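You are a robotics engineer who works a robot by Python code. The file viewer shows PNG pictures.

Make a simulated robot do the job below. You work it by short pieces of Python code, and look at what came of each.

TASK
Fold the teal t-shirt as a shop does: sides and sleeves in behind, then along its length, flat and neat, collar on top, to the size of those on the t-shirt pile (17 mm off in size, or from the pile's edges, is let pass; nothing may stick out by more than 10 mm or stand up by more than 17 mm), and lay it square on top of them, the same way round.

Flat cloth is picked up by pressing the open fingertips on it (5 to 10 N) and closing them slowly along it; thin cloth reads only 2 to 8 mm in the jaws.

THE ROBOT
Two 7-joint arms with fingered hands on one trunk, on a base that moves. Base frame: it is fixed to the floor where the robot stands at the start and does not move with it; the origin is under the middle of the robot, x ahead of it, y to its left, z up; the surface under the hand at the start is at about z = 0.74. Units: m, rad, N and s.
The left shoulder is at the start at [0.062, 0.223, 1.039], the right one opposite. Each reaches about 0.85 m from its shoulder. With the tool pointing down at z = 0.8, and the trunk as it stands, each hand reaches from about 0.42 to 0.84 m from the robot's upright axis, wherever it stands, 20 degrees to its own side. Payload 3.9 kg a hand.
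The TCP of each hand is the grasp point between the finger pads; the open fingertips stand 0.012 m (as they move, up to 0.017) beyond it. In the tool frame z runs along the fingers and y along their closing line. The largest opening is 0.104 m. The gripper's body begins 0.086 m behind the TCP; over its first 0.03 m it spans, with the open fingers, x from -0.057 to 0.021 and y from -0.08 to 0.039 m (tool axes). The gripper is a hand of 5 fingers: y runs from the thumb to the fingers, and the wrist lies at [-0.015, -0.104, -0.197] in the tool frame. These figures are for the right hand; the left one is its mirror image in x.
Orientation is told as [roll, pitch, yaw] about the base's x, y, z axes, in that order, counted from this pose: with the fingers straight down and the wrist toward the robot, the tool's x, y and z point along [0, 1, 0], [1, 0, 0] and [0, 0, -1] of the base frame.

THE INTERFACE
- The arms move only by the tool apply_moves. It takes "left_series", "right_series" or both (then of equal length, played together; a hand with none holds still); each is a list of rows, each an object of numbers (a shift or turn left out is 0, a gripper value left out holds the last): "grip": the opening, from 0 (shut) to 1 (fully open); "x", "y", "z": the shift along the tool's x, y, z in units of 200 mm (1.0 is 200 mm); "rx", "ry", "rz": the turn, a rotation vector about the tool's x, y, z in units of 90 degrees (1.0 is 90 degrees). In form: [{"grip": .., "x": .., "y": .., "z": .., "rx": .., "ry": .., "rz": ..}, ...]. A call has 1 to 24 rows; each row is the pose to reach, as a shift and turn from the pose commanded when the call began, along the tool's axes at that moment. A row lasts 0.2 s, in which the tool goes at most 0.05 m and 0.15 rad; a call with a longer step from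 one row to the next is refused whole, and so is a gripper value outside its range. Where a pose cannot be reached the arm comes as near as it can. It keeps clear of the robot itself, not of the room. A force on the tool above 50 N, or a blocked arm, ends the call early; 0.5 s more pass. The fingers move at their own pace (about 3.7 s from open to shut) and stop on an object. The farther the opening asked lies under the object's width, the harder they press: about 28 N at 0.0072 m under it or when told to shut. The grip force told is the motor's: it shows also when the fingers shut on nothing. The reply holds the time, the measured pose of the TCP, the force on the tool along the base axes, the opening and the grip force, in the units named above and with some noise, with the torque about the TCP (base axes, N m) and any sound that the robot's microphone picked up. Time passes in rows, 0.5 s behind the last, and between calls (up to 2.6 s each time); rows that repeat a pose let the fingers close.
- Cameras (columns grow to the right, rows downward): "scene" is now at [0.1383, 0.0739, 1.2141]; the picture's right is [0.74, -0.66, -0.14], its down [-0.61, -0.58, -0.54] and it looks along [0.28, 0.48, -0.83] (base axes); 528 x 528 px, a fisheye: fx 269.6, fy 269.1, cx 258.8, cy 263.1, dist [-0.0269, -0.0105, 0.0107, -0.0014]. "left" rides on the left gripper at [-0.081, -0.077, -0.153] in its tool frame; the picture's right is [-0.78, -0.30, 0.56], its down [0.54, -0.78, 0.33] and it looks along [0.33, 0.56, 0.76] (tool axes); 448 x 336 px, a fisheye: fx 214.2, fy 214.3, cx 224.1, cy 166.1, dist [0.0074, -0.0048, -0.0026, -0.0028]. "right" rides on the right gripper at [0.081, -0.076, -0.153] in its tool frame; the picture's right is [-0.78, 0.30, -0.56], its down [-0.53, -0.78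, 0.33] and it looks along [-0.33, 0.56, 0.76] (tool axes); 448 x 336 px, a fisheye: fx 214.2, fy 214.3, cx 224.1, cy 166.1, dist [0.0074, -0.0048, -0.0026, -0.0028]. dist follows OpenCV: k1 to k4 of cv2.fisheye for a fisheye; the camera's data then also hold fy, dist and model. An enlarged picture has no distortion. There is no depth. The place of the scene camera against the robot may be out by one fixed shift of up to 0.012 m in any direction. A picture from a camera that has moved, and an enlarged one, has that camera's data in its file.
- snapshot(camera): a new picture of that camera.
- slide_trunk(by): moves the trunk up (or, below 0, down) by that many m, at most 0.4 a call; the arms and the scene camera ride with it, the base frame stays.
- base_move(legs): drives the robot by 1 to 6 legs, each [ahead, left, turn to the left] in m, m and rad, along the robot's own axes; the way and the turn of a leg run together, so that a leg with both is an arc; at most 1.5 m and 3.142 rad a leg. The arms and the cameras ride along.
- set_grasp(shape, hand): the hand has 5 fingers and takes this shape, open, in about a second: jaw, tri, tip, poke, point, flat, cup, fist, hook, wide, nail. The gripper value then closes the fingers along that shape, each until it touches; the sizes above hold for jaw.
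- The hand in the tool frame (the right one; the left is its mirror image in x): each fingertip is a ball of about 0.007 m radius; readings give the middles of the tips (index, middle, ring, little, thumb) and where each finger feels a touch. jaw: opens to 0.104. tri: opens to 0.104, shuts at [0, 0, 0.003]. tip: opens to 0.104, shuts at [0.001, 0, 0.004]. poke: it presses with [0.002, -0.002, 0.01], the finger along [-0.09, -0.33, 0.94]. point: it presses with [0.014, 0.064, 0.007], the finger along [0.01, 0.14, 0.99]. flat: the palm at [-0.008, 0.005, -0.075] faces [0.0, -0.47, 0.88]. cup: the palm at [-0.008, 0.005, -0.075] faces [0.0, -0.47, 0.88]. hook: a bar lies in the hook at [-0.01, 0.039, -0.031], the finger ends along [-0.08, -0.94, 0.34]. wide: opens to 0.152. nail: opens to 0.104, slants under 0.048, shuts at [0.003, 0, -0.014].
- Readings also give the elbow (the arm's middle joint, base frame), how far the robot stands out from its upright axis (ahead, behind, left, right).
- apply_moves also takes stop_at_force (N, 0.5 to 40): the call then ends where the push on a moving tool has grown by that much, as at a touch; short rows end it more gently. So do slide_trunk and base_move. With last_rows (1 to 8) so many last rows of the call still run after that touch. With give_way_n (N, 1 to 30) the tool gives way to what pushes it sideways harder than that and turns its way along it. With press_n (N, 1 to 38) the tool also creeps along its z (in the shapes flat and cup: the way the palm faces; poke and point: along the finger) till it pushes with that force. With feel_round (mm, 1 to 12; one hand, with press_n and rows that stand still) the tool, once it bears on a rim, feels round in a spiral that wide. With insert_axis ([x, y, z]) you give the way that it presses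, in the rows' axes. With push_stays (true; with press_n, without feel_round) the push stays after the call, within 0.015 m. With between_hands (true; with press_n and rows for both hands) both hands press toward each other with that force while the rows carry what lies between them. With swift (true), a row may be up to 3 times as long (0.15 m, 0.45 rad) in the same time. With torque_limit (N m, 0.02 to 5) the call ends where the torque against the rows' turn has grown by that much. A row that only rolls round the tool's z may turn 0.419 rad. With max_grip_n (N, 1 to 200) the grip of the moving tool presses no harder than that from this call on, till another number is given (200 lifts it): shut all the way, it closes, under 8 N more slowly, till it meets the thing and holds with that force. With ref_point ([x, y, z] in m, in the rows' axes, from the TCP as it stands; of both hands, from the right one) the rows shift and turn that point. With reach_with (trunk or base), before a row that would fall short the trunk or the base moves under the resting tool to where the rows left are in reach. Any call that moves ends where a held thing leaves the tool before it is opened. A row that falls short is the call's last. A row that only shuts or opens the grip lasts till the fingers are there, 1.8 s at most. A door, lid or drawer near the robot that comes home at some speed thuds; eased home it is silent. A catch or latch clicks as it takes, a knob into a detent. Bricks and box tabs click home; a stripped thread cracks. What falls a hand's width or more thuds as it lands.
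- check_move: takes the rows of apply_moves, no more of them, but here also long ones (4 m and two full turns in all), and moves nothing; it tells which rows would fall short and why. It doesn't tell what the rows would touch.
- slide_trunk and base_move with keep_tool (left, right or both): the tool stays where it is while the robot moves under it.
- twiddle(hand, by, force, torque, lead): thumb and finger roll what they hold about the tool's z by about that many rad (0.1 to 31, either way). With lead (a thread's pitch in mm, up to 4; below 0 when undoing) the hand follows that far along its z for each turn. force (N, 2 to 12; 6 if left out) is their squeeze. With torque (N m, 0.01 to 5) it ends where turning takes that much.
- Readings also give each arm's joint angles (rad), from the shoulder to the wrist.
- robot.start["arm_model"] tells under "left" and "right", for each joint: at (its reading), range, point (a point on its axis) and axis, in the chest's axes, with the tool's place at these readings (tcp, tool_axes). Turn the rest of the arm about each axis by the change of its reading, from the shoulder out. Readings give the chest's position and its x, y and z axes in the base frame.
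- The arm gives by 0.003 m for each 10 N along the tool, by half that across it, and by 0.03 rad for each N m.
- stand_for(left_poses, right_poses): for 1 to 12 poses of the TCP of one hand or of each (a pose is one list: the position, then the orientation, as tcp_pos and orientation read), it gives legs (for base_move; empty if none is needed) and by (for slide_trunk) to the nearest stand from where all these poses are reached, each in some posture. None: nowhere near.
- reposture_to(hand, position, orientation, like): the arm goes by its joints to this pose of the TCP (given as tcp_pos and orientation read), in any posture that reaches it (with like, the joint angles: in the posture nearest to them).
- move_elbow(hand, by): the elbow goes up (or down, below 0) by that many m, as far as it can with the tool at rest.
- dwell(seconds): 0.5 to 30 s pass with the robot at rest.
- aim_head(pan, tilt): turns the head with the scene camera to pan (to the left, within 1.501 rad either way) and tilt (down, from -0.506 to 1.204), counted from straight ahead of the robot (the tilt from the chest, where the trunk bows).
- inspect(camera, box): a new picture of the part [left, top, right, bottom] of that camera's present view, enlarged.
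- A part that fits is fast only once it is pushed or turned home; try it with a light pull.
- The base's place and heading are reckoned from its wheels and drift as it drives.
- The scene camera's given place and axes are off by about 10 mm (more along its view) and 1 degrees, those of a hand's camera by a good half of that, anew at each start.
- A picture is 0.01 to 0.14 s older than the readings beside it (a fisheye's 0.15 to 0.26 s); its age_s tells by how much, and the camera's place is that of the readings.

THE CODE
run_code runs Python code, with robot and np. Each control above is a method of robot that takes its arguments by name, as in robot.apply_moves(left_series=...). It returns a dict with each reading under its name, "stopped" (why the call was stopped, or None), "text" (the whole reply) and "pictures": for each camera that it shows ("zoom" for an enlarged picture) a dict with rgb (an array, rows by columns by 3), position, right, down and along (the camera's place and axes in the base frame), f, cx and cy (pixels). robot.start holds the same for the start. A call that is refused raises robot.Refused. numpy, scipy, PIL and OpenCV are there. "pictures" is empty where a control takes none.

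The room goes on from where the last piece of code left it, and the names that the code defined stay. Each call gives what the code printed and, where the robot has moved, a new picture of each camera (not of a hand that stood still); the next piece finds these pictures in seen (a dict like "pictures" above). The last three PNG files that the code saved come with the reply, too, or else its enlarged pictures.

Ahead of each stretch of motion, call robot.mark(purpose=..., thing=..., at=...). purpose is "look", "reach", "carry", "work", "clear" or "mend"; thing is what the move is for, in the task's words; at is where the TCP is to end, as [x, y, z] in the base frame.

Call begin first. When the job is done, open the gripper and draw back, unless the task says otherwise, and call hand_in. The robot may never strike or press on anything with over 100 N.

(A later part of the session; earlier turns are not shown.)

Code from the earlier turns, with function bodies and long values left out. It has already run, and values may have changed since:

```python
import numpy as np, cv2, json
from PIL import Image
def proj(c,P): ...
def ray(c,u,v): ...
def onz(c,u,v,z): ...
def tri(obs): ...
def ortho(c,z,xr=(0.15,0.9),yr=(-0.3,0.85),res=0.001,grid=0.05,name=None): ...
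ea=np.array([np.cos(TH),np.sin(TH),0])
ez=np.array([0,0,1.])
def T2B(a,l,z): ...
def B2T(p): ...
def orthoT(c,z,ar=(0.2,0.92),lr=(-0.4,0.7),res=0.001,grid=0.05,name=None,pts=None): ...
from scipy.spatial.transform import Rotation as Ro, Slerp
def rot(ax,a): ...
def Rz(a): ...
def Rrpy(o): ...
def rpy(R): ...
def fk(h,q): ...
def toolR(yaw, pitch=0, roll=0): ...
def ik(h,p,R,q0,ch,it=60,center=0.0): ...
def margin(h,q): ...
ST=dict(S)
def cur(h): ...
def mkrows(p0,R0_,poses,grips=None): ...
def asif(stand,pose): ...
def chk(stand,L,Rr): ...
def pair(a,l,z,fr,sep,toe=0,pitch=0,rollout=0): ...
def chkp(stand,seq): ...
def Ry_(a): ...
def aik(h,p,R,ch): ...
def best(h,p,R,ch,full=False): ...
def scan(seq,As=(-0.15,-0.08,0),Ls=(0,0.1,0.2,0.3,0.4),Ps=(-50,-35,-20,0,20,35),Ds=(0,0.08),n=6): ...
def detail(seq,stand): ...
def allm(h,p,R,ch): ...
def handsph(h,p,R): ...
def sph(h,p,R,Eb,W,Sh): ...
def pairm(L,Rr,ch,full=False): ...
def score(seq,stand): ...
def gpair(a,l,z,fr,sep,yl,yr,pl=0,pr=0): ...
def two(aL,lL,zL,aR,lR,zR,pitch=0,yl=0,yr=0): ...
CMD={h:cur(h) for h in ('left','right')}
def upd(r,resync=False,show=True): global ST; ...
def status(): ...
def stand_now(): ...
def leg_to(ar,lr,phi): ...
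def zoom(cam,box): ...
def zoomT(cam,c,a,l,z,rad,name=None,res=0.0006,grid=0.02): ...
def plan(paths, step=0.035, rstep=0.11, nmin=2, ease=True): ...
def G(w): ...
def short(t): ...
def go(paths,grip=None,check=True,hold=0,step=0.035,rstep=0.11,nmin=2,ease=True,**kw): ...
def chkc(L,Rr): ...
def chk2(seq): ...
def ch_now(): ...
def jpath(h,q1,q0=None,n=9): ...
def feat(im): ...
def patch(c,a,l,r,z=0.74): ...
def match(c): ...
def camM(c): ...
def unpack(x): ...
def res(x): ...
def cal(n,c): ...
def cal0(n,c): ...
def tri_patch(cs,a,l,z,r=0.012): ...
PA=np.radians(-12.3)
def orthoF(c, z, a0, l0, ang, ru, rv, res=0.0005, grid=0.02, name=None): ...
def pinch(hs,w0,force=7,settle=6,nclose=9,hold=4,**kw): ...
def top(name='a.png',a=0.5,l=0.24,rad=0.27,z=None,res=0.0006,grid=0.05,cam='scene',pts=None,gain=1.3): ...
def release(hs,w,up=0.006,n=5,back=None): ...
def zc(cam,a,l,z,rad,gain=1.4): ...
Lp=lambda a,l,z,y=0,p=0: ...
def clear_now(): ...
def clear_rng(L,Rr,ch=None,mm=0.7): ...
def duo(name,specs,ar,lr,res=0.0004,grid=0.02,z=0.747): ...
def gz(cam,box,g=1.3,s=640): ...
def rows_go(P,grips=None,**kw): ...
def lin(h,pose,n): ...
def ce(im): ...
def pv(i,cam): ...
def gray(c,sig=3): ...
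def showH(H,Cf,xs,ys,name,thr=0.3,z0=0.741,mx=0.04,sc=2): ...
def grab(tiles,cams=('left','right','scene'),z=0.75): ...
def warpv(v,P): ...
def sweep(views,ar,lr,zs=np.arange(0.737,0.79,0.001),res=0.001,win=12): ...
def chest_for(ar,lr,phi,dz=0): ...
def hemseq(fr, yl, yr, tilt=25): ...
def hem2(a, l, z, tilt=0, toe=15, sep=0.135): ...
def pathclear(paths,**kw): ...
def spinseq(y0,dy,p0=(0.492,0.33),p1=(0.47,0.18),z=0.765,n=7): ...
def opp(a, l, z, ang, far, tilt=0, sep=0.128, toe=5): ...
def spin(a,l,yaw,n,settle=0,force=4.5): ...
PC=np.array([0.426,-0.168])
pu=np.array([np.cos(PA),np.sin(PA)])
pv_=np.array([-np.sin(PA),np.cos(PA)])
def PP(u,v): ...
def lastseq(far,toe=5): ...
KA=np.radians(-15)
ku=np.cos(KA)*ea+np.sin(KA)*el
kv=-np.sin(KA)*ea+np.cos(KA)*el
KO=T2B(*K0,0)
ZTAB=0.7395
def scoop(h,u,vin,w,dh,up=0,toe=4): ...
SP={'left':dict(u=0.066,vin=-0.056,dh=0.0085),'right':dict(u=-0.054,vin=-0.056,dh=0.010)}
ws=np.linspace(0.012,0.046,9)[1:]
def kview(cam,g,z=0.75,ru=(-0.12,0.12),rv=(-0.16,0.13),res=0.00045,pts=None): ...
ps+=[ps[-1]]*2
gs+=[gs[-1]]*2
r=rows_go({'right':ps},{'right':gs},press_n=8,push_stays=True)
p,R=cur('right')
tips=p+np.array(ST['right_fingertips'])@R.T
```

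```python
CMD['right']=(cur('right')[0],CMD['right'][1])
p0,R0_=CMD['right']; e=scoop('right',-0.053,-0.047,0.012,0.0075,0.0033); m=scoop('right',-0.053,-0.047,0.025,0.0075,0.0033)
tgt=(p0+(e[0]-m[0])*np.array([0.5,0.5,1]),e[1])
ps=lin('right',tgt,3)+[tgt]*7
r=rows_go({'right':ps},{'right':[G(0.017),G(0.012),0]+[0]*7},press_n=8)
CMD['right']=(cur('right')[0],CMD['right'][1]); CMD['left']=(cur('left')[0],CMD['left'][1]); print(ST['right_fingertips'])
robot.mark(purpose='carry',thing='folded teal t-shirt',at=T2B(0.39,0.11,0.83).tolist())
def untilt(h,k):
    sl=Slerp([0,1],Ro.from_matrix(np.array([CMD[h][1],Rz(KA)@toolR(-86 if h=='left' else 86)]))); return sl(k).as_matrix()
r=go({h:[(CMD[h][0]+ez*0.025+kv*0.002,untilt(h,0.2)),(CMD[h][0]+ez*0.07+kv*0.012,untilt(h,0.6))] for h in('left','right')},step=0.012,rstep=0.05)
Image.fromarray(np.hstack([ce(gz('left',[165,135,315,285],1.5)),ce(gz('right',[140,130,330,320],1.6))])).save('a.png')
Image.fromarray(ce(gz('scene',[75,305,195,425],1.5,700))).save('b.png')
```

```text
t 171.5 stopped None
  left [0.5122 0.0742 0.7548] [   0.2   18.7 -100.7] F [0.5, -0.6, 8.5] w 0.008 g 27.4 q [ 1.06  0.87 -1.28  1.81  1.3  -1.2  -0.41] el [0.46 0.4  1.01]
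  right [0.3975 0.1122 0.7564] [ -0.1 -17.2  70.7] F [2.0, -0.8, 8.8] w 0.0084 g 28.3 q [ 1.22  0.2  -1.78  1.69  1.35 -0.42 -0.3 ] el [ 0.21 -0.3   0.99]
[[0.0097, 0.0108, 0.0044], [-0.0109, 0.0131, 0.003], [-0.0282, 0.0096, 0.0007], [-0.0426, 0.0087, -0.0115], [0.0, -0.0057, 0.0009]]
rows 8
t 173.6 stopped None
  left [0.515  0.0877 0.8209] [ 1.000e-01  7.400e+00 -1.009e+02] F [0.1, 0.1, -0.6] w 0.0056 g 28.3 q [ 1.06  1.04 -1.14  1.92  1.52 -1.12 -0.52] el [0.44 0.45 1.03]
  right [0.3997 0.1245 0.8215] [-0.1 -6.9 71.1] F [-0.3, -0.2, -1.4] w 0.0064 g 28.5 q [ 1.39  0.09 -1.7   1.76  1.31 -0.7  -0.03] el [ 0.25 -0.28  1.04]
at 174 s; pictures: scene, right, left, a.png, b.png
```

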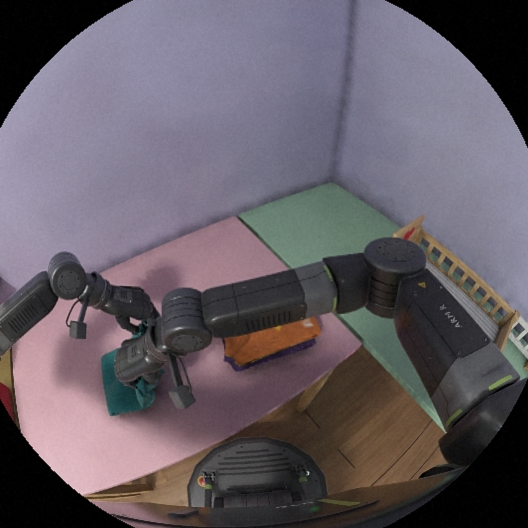

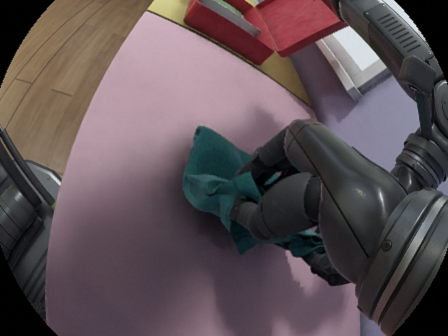

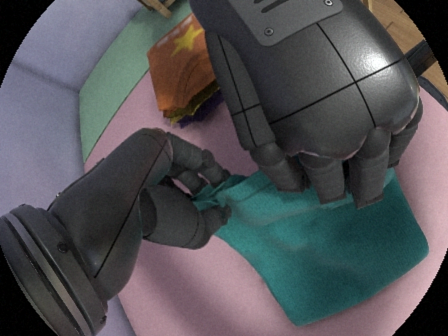

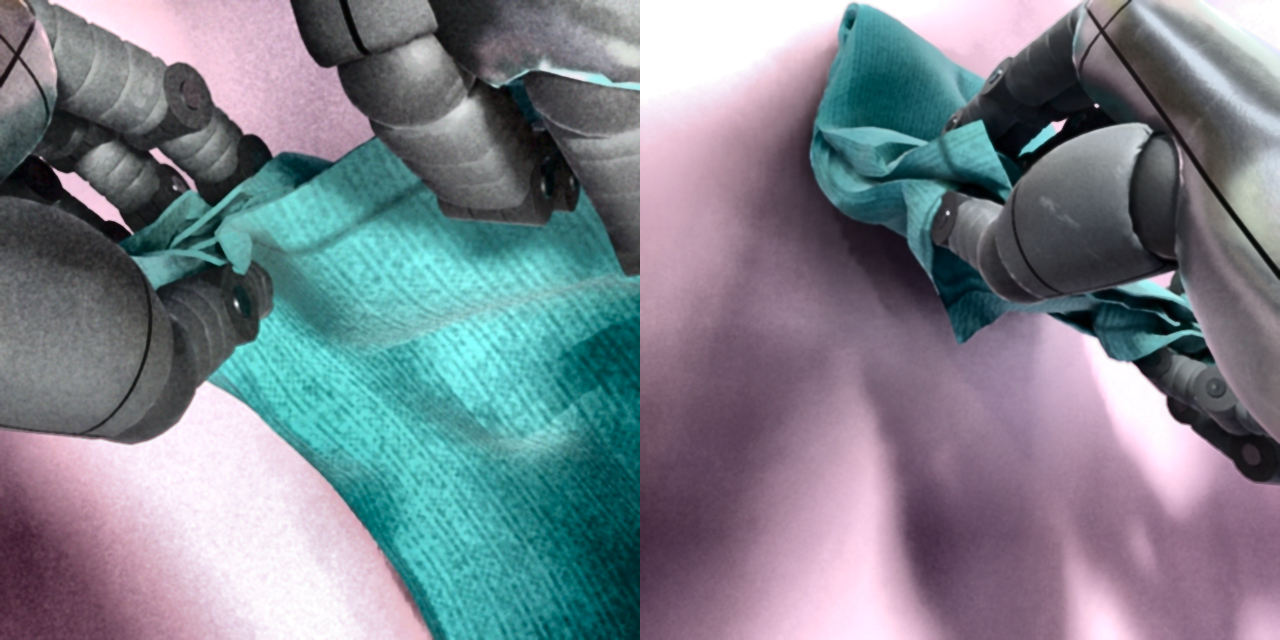

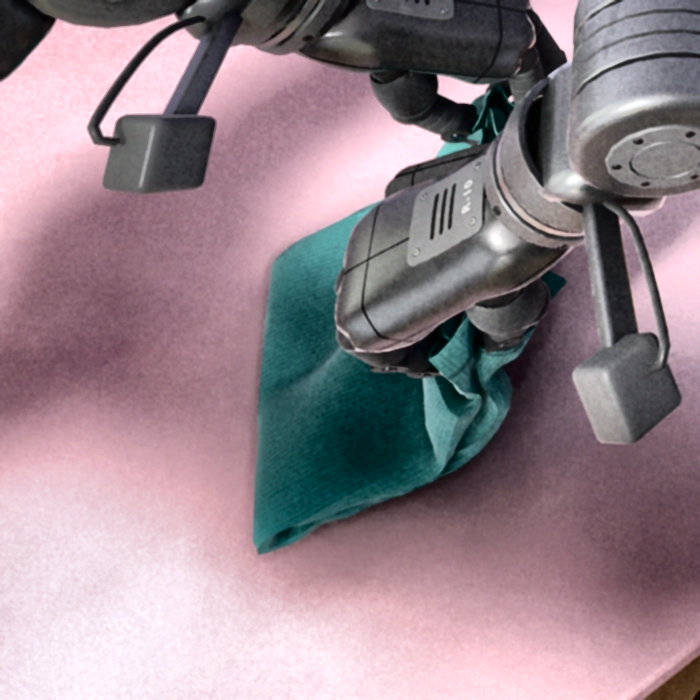

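```python
robot.mark(purpose='carry',thing='folded teal t-shirt',at=T2B(*PP(-0.06,0.055),0.84).tolist())
RL=Rz(KA)@toolR(-86); RR=Rz(KA)@toolR(86); pl,pr=CMD['left'][0],CMD['right'][0]
print((pl-pr)@ku,(pl-pr)@kv)
vias=[ez*0.07+kv*0.012,ez*0.15+kv*0.0,ez*0.20-kv*0.04]
r=go({'left':[(pl+d,RL) for d in vias],'right':[(pr+d,RR) for d in vias]},step=0.018,rstep=0.05); print(clear_now())
Image.fromarray(np.hstack([ce(gz('left',[150,120,350,320],1.5)),ce(gz('right',[120,110,320,310],1.6))])).save('a.png')
```

```text
0.12083835924967541 -0.005629470121279728
rows 14
t 176.9 stopped None
  left [0.5052 0.0491 1.0207] [   0.2    0.  -100.8] F [0.0, 0.0, -0.7] w 0.0052 g 28.0 q [ 1.41  0.97 -0.96  1.93  1.8  -1.39 -0.33] el [0.47 0.42 1.09]
  right [0.3893 0.0854 1.022 ] [ 0.   0.  70.7] F [0.2, -0.1, -1.2] w 0.0064 g 28.0 q [ 1.75  0.13 -1.38  1.82  1.72 -1.1   0.  ] el [ 0.25 -0.29  1.16]
0.022009178063039342
at 177 s; pictures: scene, right, left, a.png
```

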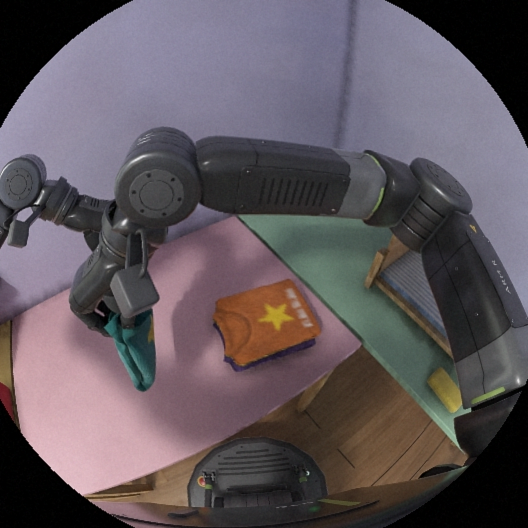

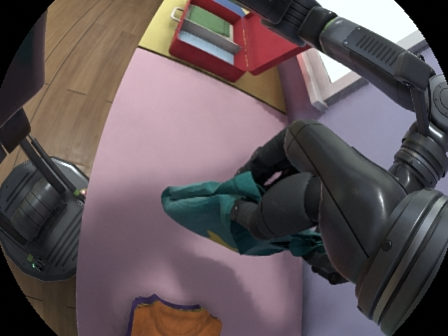

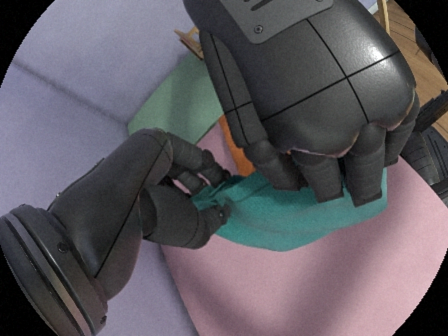

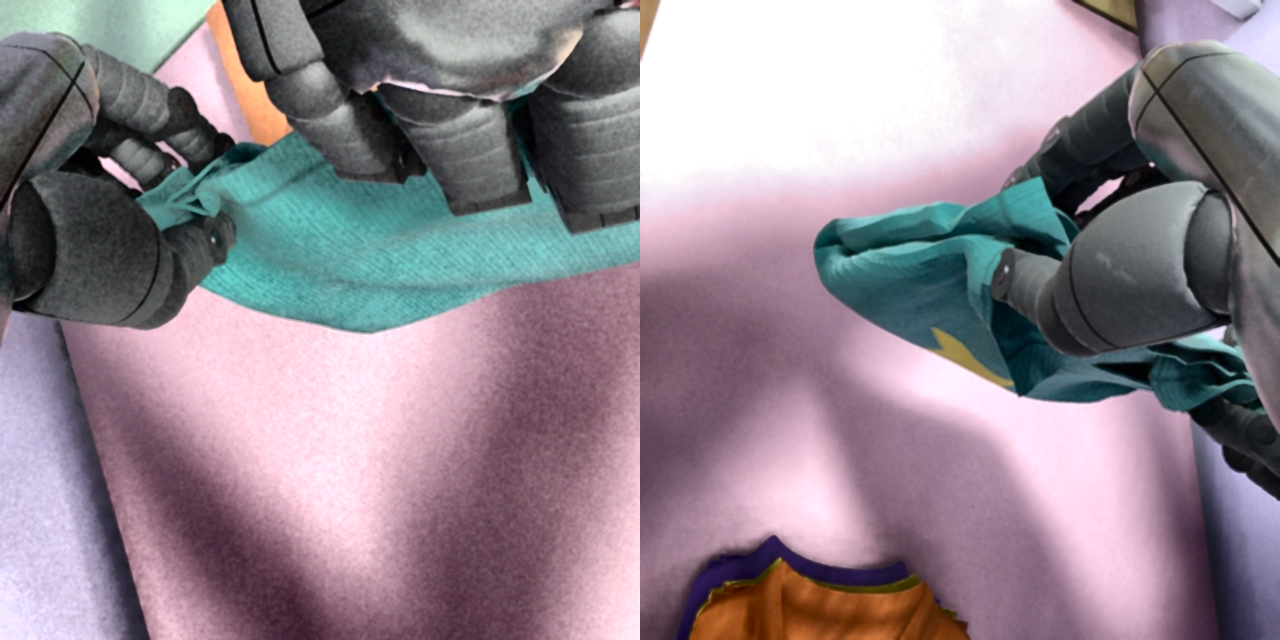

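```python
hs_=cal('scene',zoom('scene',[85,295,185,395])); hr_=cal('right',zoom('right',[150,150,260,260])); hl_=cal('left',zoom('left',[240,130,410,300]))
Image.fromarray(np.hstack([ce(np.clip(c['rgb']*1.5,0,255).astype(np.uint8)[:448,:448] if c is not hs_ else cv2.resize(np.clip(c['rgb']*1.5,0,255).astype(np.uint8),(448,448))) for c in (hs_,hr_,hl_)])).save('a.png')
print([c['rgb'].shape for c in (hs_,hr_,hl_)])
```

```text
[(528, 528, 3), (448, 448, 3), (448, 448, 3)]
at 178 s; pictures: a.png
```

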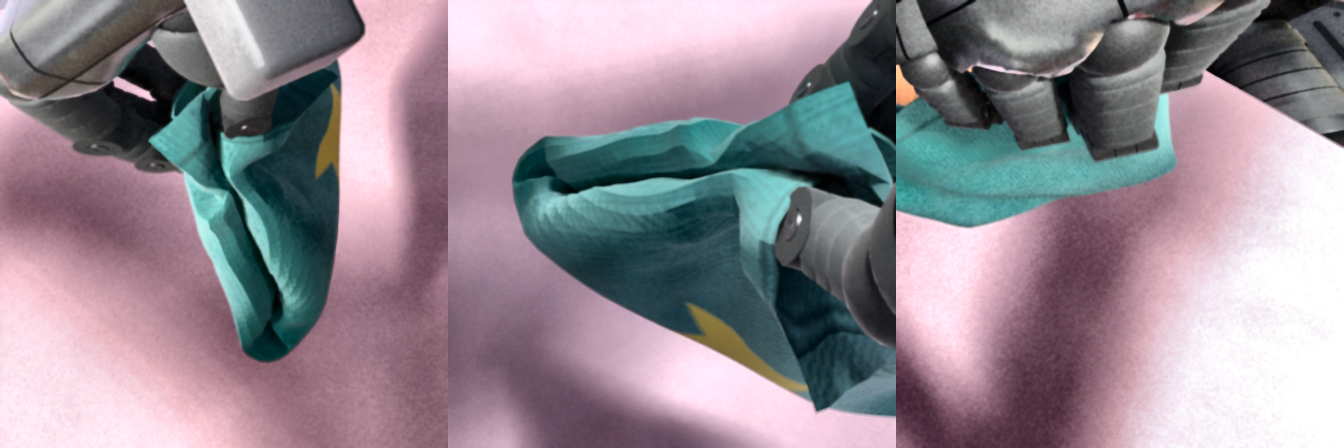

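```python
mid=(cur('left')[0]+cur('right')[0])/2
Pn,e=tri([(hs_,313.5,425),(hr_,65,180)]); print(e,(Pn-mid)@ku,(Pn-mid)@kv,(Pn-mid)[2])
print(proj(hl_,Pn))
for z in (0.84,0.85,0.86): Pf=onz(hl_,76,228,z); print(z,(Pf-mid)@ku,(Pf-mid)@kv)
```

```text
[0.0051, 0.0051] -0.09049736815482465 0.034469867261142595 -0.15453969611834106
[263.58155469 154.06177525]
0.84 0.07094988230836441 0.037688661000020156
0.85 0.06798848272819802 0.03854463400858371
0.86 0.06502708314803173 0.039400607017147316
at 178 s; pictures: none, as the robot has not moved
```

```python
mid0=(CMD['left'][0]+CMD['right'][0])/2; off={h:CMD[h][0]-mid0 for h in('left','right')}
def hold(u,v,z,phi=-8,tilt=0):
    m=T2B(*PP(u,v),z); M=Rz(np.radians(phi)-KA); T=Rz(np.radians(phi))@rot(ea,-np.radians(tilt))
    return (m+M@off['left'],T@toolR(-86)),(m+M@off['right'],T@toolR(86))
s=[hold(-0.005,0.06,1.025,-12),hold(-0.003,-0.09,1.015,-9,3),hold(-0.003,-0.135,0.995,-8,8)]
s2=[hold(-0.003,-0.118,0.966,-8,12),hold(-0.003,-0.075,0.93,-8,18),hold(-0.003,-0.02,0.885,-8,26),hold(-0.003,0.022,0.852,-8,33)]
print(chk2(s+s2+[hold(-0.003,0.05,0.835,-8,38)]))
for x in s+s2: print(clear_rng(*x,mm=0.85))
r=go({'left':[x[0] for x in s],'right':[x[1] for x in s]},step=0.022,rstep=0.05); print(clear_now())
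```

```text
every row is in reach
m 0.89 0.64 clear 0.023..0.023
m 0.54 0.66 clear 0.022..0.022
m 0.46 0.65 clear 0.022..0.022
m 0.56 0.72 clear 0.022..0.022
m 0.74 0.64 clear 0.022..0.022
m 0.86 0.61 clear 0.022..0.022
m 0.83 0.65 clear 0.022..0.022
rows 20
t 183.7 stopped None
  left [ 0.4536 -0.3103  0.9948] [ -0.6  -8.  -93.9] F [0.4, -0.2, -0.8] w 0.0048 g 28.2 q [ 1.53  0.02 -1.21  1.18  1.37 -1.07 -0.06] el [0.46 0.11 1.1 ]
  right [ 0.3341 -0.2878  0.9957] [-0.3  8.  77.8] F [-0.3, 0.6, -0.8] w 0.0064 g 28.4 q [ 1.59  0.91 -1.23  1.74  2.   -1.57 -0.95] el [ 0.05 -0.44  1.12]
0.022191055667200837
at 184 s; pictures: scene, right, left
```

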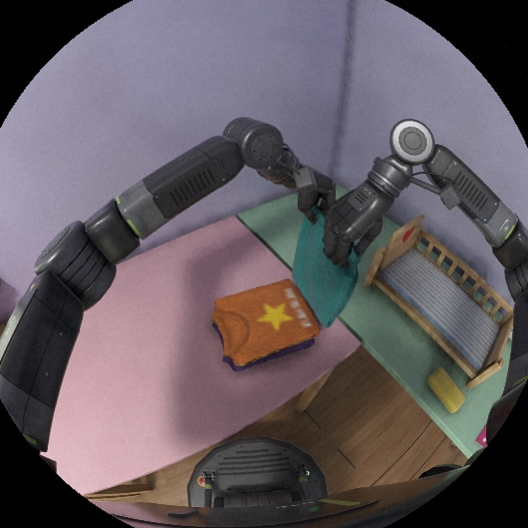

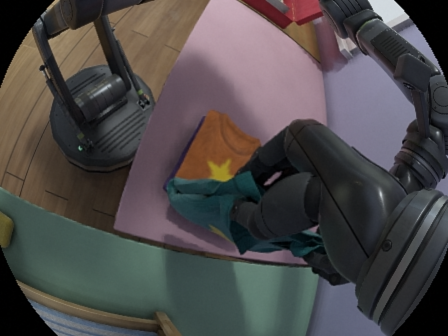

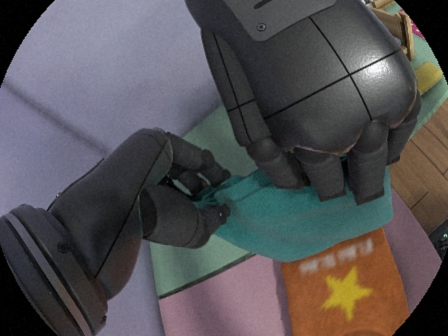

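```python
hs_=cal('scene',zoom('scene',[270,240,370,340])); hr_=cal('right',zoom('right',[150,150,260,260])); hl_=cal('left',zoom('left',[255,150,415,310]))
Image.fromarray(np.hstack([ce(cv2.resize(np.clip(c['rgb']*1.4,0,255).astype(np.uint8),(448,448))) for c in (hs_,hr_,hl_)])).save('a.png')
def toP(P):
    t=B2T(P); d=t[:2]-PC; return np.array([d@pu,d@pv_,t[2]]).round(4)
```

```text
at 184 s; pictures: a.png
```

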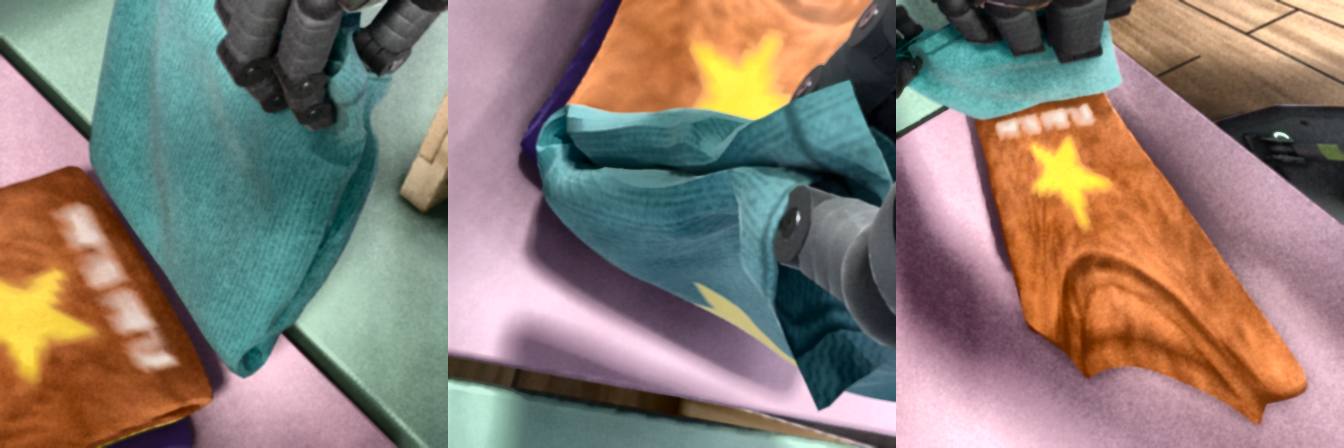

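```python
k=528/448
for o in ([(hs_,245*k,375*k),(hr_,90,145),(hl_,225,85)],[(hs_,92*k,160*k),(hl_,85,119)],[(hs_,212*k,398*k),(hl_,211,93)],[(hs_,80*k,167*k),(hl_,80,118)]):
    P,e=tri(o); print(toP(P),e)
print(toP(cur('left')[0]),toP(cur('right')[0]))
```

```text
[-0.0945 -0.109   0.832 ] [0.003, 0.0072, 0.0093]
[ 0.0613 -0.1001  0.8341] [0.001, 0.001]
[-0.0874 -0.0999  0.8088] [0.0, 0.0]
[ 0.0795 -0.1062  0.8045] [0.0011, 0.0011]
[ 0.0573 -0.1331  0.9948] [-0.0643 -0.1366  0.9957]
at 184 s; pictures: none, as the robot has not moved
```

```python
s2=[hold(0.009,-0.122,0.964,-8,12),hold(0.008,-0.078,0.93,-8,18),hold(0.006,-0.022,0.885,-8,26),hold(0.004,0.018,0.852,-8,33)]
r=go({'left':[x[0] for x in s2],'right':[x[1] for x in s2]},step=0.013,rstep=0.04); print(clear_now())
def pview(cam,g=1.3,z=0.81,res=0.00045,ru=(-0.12,0.12),rv=(-0.14,0.15)):
    return orthoF(zc(cam,*PC,z,0.15,g),z,*PC,PA,ru,rv,res,0.02)
def outl(im,res=0.00045,ru=(-0.12,0.12),rv=(-0.14,0.15)):
    pts=np.array([(0.089,0.085),(0.089,-0.11),(-0.086,-0.11),(-0.089,0.088),(-0.054,0.108),(0.045,0.108)])
    q=np.c_[(rv[1]-pts[:,1])/res,(ru[1]-pts[:,0])/res].round().astype(np.int32); im=im.copy(); cv2.polylines(im,[q],True,(255,0,0),1); return im
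Image.fromarray(np.hstack([outl(pview('scene')),outl(pview('right'))])).save('a.png')
```

```text
rows 19
t 187.9 stopped None
  left [ 0.4937 -0.1606  0.8523] [ -2.7 -32.7 -92.9] F [-0.9, -1.9, -0.5] w 0.0024 g 28.0 q [ 0.92  0.6  -1.07  1.66  1.57 -0.52 -0.58] el [0.45 0.32 0.95]
  right [ 0.3745 -0.1382  0.8533] [-2.7 33.  77.2] F [1.6, 0.5, -1.2] w 0.006 g 28.4 q [ 1.52  0.39 -1.58  1.84  1.43 -1.46 -0.4 ] el [ 0.2  -0.36  1.09]
0.02223962264236161
at 188 s; pictures: scene, right, left, a.png
```

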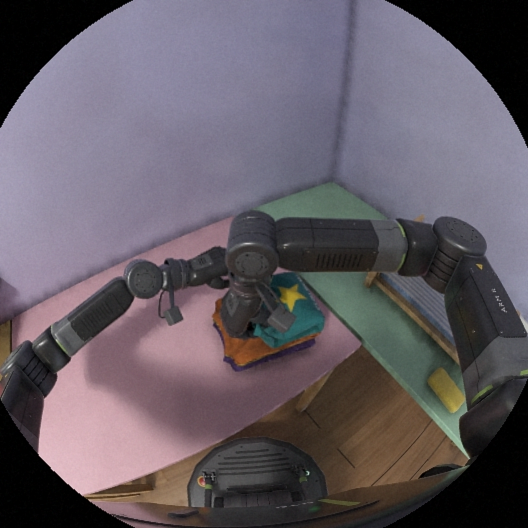

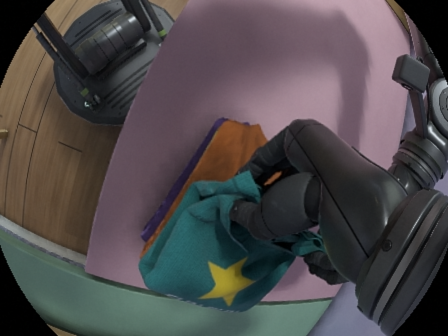

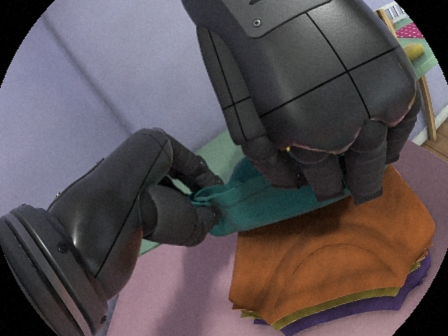

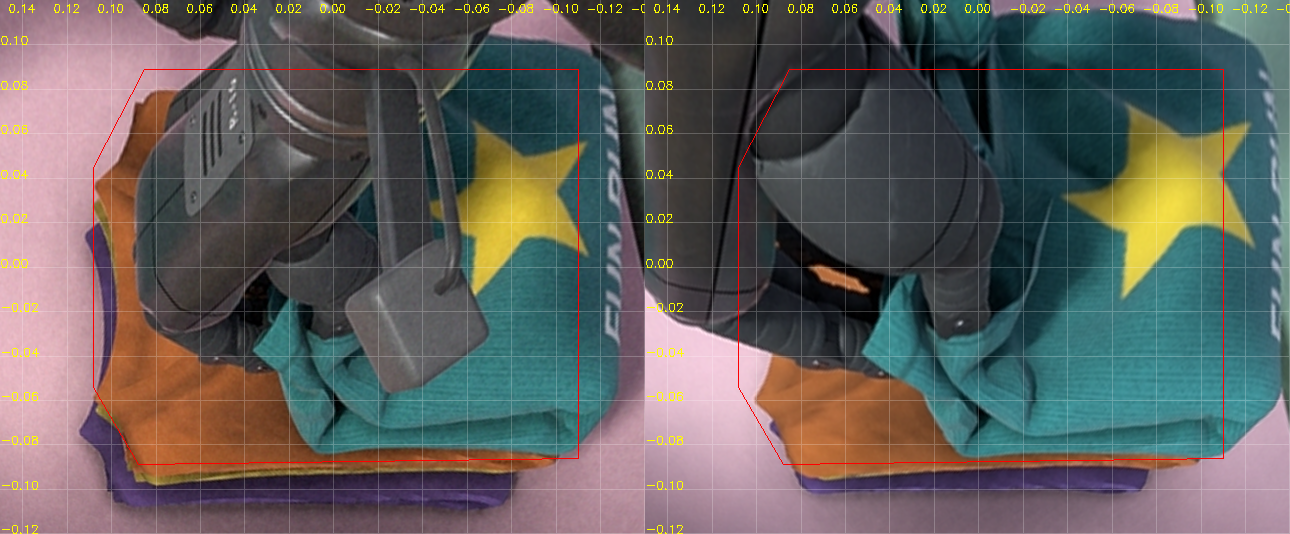

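```python
vs=zc('scene',*PP(0,-0.07),0.83,0.1,1.3); vr=zc('right',*PP(0,-0.07),0.83,0.09,1.3)
def ofs(c,z): return orthoF(c,z,*PC,PA,(-0.11,0.11),(-0.14,0.02),0.0003,0.02)
Image.fromarray(np.hstack([ofs(vs,0.835),ofs(vr,0.835)])).save('a.png')
def triP(uv1,uv2,z,c1=None,c2=None):
    c1=c1 or vs; c2=c2 or vr
    P,e=tri([(c,*proj(c,T2B(*PP(*uv),z))) for c,uv in((c1,uv1),(c2,uv2))]); return toP(P),e
print(toP(vs['position']),toP(vr['position']))
```

```text
[-0.2966  0.1273  1.3138] [-0.1507  0.0282  1.0212]
at 188 s; pictures: a.png
```

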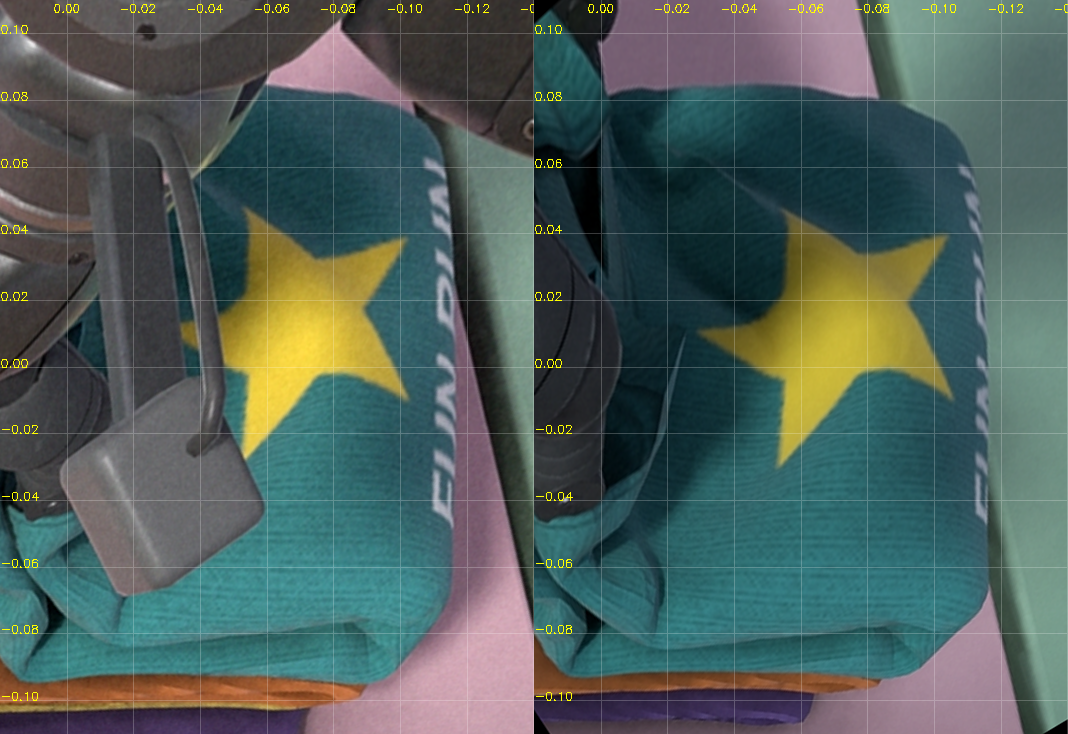

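```python
def px(x,y,second=False):
    if second: x-=533.5
    return (0.11-y*0.0003,0.02-x*0.0003)
for a,b in [((245,208),(784,210)),((406,238),(948,235)),((408,402),(952,399)),((244,459),(778,467)),((316,373),(870,370)),((447,523),(984,520)),((437,163),(964,167)),((360,620),(892,625))]:
    print(triP(px(*a),px(*b,True),0.835))
```

```text
(array([ 0.0488, -0.055 ,  0.8333]), [0.0009, 0.0009])
(array([ 0.0341, -0.0996,  0.8408]), [0.0008, 0.0008])
(array([-0.018 , -0.097 ,  0.8466]), [0.0005, 0.0005])
(array([-0.0186, -0.0602,  0.8179]), [0.0008, 0.0008])
(array([-0.0158, -0.0677,  0.8552]), [0.002, 0.002])
(array([-0.0485, -0.1122,  0.8387]), [0.0003, 0.0003])
(array([ 0.0646, -0.1128,  0.8306]), [0.0005, 0.0005])
(array([-0.0776, -0.0867,  0.837 ]), [0.0007, 0.0007])
at 188 s; pictures: none, as the robot has not moved
```

```python
s=[hold(0.003,0.030,0.843,-8,35),hold(0.003,0.039,0.834,-8,38)]
r=go({'left':[x[0] for x in s],'right':[x[1] for x in s]},step=0.006,rstep=0.03)
Image.fromarray(np.hstack([outl(pview('scene',z=0.825)),outl(pview('right',z=0.825))])).save('a.png')
Image.fromarray(np.hstack([ce(gz('left',[165,135,345,315],1.5)),ce(gz('right',[140,140,335,335],1.6))])).save('b.png')
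```

```text
rows 7
t 190.3 stopped None
  left [ 0.4971 -0.1393  0.8341] [ -3.1 -38.1 -92.8] F [-0.8, -2.4, -0.3] w 0.0024 g 28.0 q [ 0.77  0.62 -0.95  1.64  1.79 -0.51 -0.9 ] el [0.42 0.35 0.92]
  right [ 0.378  -0.1177  0.8347] [-3.4 37.7 76.9] F [1.4, 0.4, -0.9] w 0.006 g 27.7 q [ 1.51  0.28 -1.64  1.8   1.36 -1.5  -0.33] el [ 0.22 -0.33  1.08]
at 191 s; pictures: scene, right, left, a.png, b.png
```

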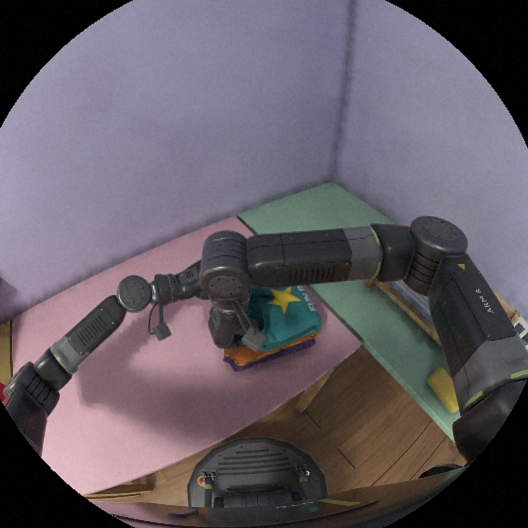

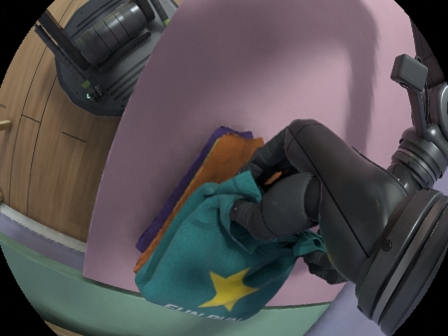

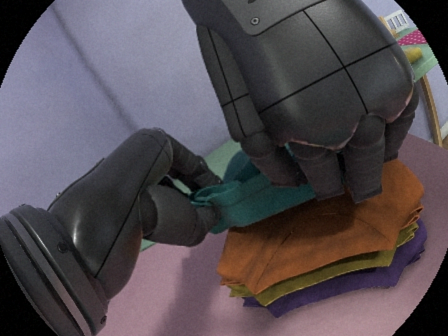

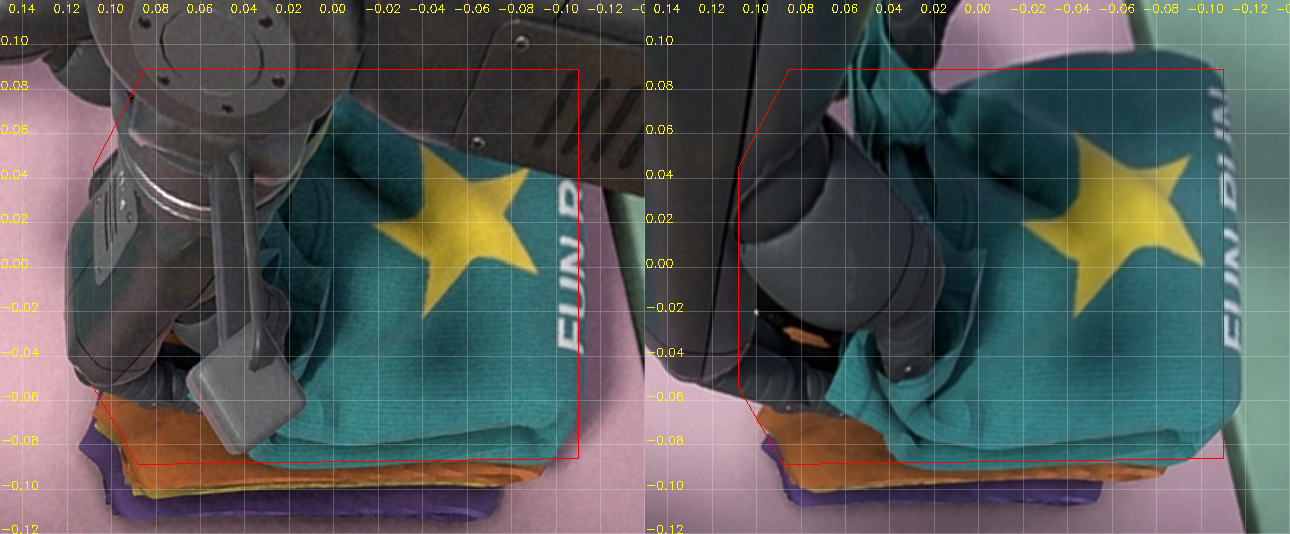

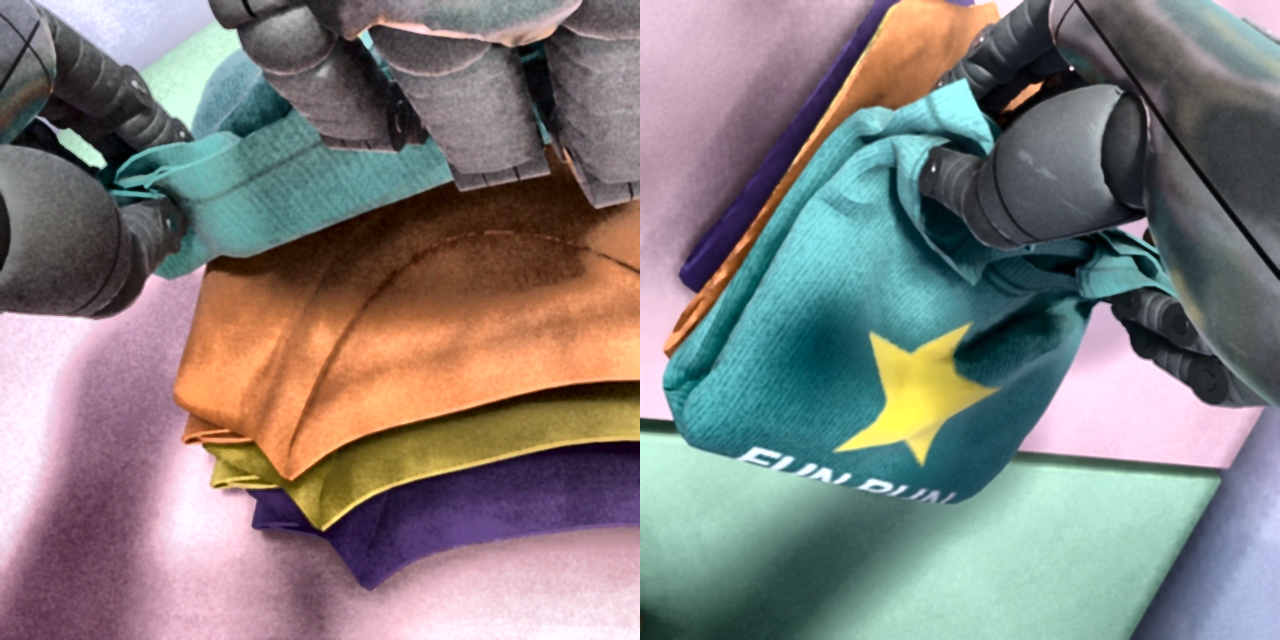

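```python
robot.mark(purpose='clear',thing='folded teal t-shirt on the pile',at=T2B(*PP(-0.06,0.125),0.83).tolist())
e=hold(0.003,0.060,0.834,-9,14); n=8; g=[G(0.03)*min(1,(i+1)/6) for i in range(n)]
s=[hold(0.003,0.085,0.831,-10,2),hold(0.003,0.128,0.828,-11,-6)]
print(chk2([e]+s))
r=rows_go({'left':lin('left',e[0],n),'right':lin('right',e[1],n)},{'left':g,'right':g})
Image.fromarray(np.hstack([ce(gz('left',[165,115,345,295],1.5)),ce(gz('right',[140,140,335,335],1.6))])).save('b.png')
r=go({'left':[x[0] for x in s],'right':[x[1] for x in s]},step=0.009,rstep=0.05)
Image.fromarray(np.hstack([outl(pview('scene',z=0.825)),outl(pview('right',z=0.825))])).save('a.png')
```

```text
every row is in reach
t 194.2 stopped None
  left [ 0.5012 -0.122   0.8338] [ -1.  -13.9 -94.8] F [1.0, -0.3, -0.6] w 0.0308 g 0.1 q [ 1.1   0.63 -1.2   1.68  1.4  -0.78 -0.32] el [0.47 0.32 0.99]
  right [ 0.3811 -0.0979  0.8346] [-1. 14. 77.] F [-0.1, -0.1, -0.9] w 0.0292 g 0.0 q [ 1.37  0.47 -1.47  1.84  1.5  -1.25 -0.5 ] el [ 0.17 -0.37  1.05]
rows 12
t 197.3 stopped None
  left [ 0.5153 -0.0574  0.8274] [  0.5   5.7 -97. ] F [0.1, 0.2, -0.4] w 0.0308 g 0.1 q [ 1.25  0.66 -1.31  1.7   1.39 -1.09 -0.26] el [0.49 0.32 1.03]
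  right [ 0.3961 -0.0292  0.8285] [ 0.4 -6.  75.1] F [-0.8, -0.2, -0.4] w 0.0292 g 0.1 q [ 1.21  0.46 -1.38  1.8   1.58 -1.   -0.6 ] el [ 0.16 -0.36  1.  ]
at 197 s; pictures: scene, right, left, b.png, a.png
```

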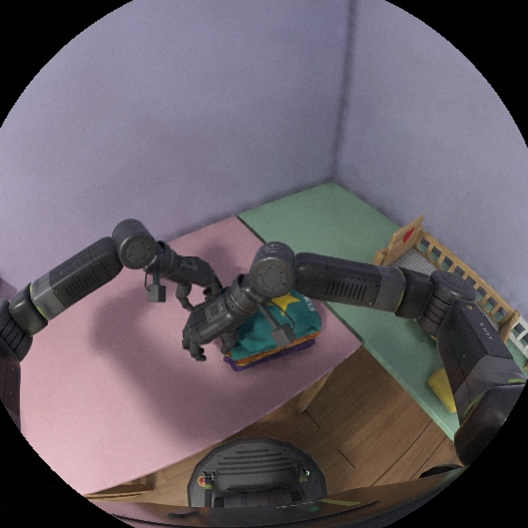

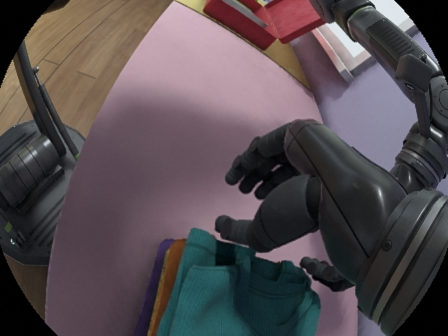

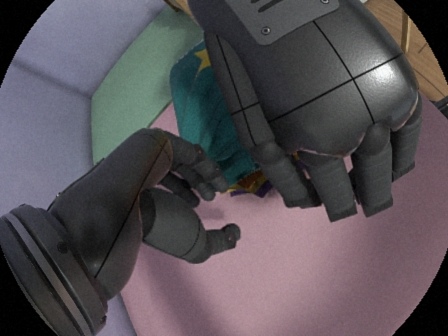

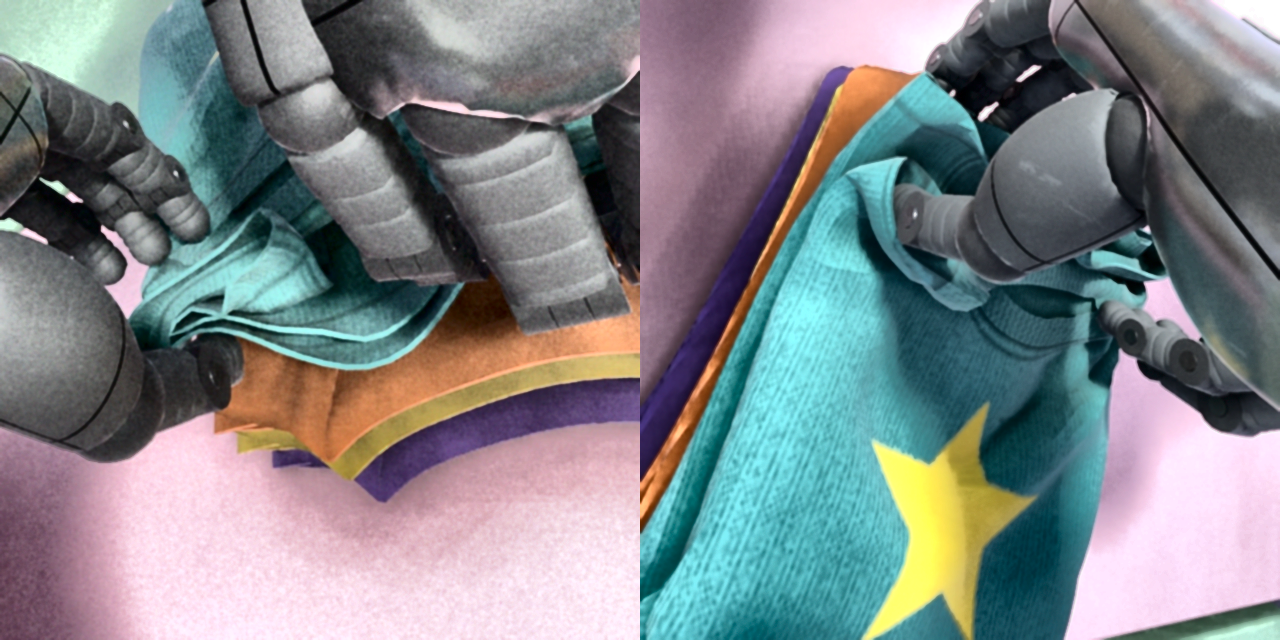

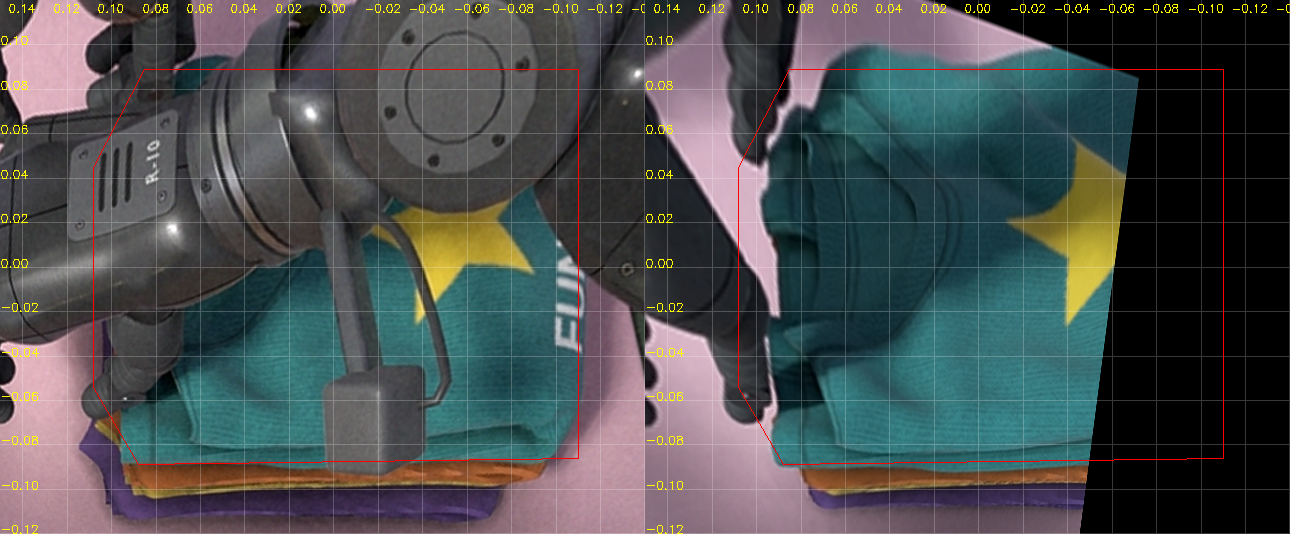

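```python
robot.mark(purpose='clear',thing='folded teal t-shirt on the pile',at=T2B(0.31,-0.30,0.90).tolist())
paths={'left':[Lp(.518,-.04,.86,-97,-4),Lp(.53,-.02,.895,-98),Lp(.535,-.01,.905,-100)],'right':[Lp(.395,-.018,.865,74,4),Lp(.35,-.14,.905,60),Lp(.32,-.30,.90,42)]}
for x in pathclear(paths): print(x)
r=go(paths,step=0.03,rstep=0.1)
Image.fromarray(np.hstack([outl(pview('scene',z=0.825)),outl(pview('left',1.6,z=0.825))])).save('a.png')
Image.fromarray(np.hstack([outl(pview('right',z=0.825)),cv2.resize(ce(zc('scene',*PC,0.81,0.13)['rgb']),(534,534))])).save('b.png')
```

```text
m 0.80 0.70 clear 0.023..0.023
m 0.74 0.53 clear 0.066..0.066
m 0.73 0.44 clear 0.126..0.126
m 0.74 0.49 clear 0.211..0.211
m 0.74 0.54 clear 0.245..0.245
rows 14
t 201.0 stopped None
  left [ 0.5346 -0.0105  0.9048] [  0.2   0.  -99.8] F [0.2, 0.0, -0.5] w 0.0308 g 0.0 q [ 1.29  0.84 -1.16  1.78  1.62 -1.15 -0.43] el [0.48 0.38 1.05]
  right [ 0.3186 -0.3007  0.8997] [-0.2 -0.1 42.2] F [-0.2, 0.1, -0.9] w 0.0292 g 0.0 q [ 1.26  1.18 -1.2   1.98  1.75 -1.06 -0.52] el [-0.05 -0.45  1.08]
at 201 s; pictures: scene, right, left, a.png, b.png
```

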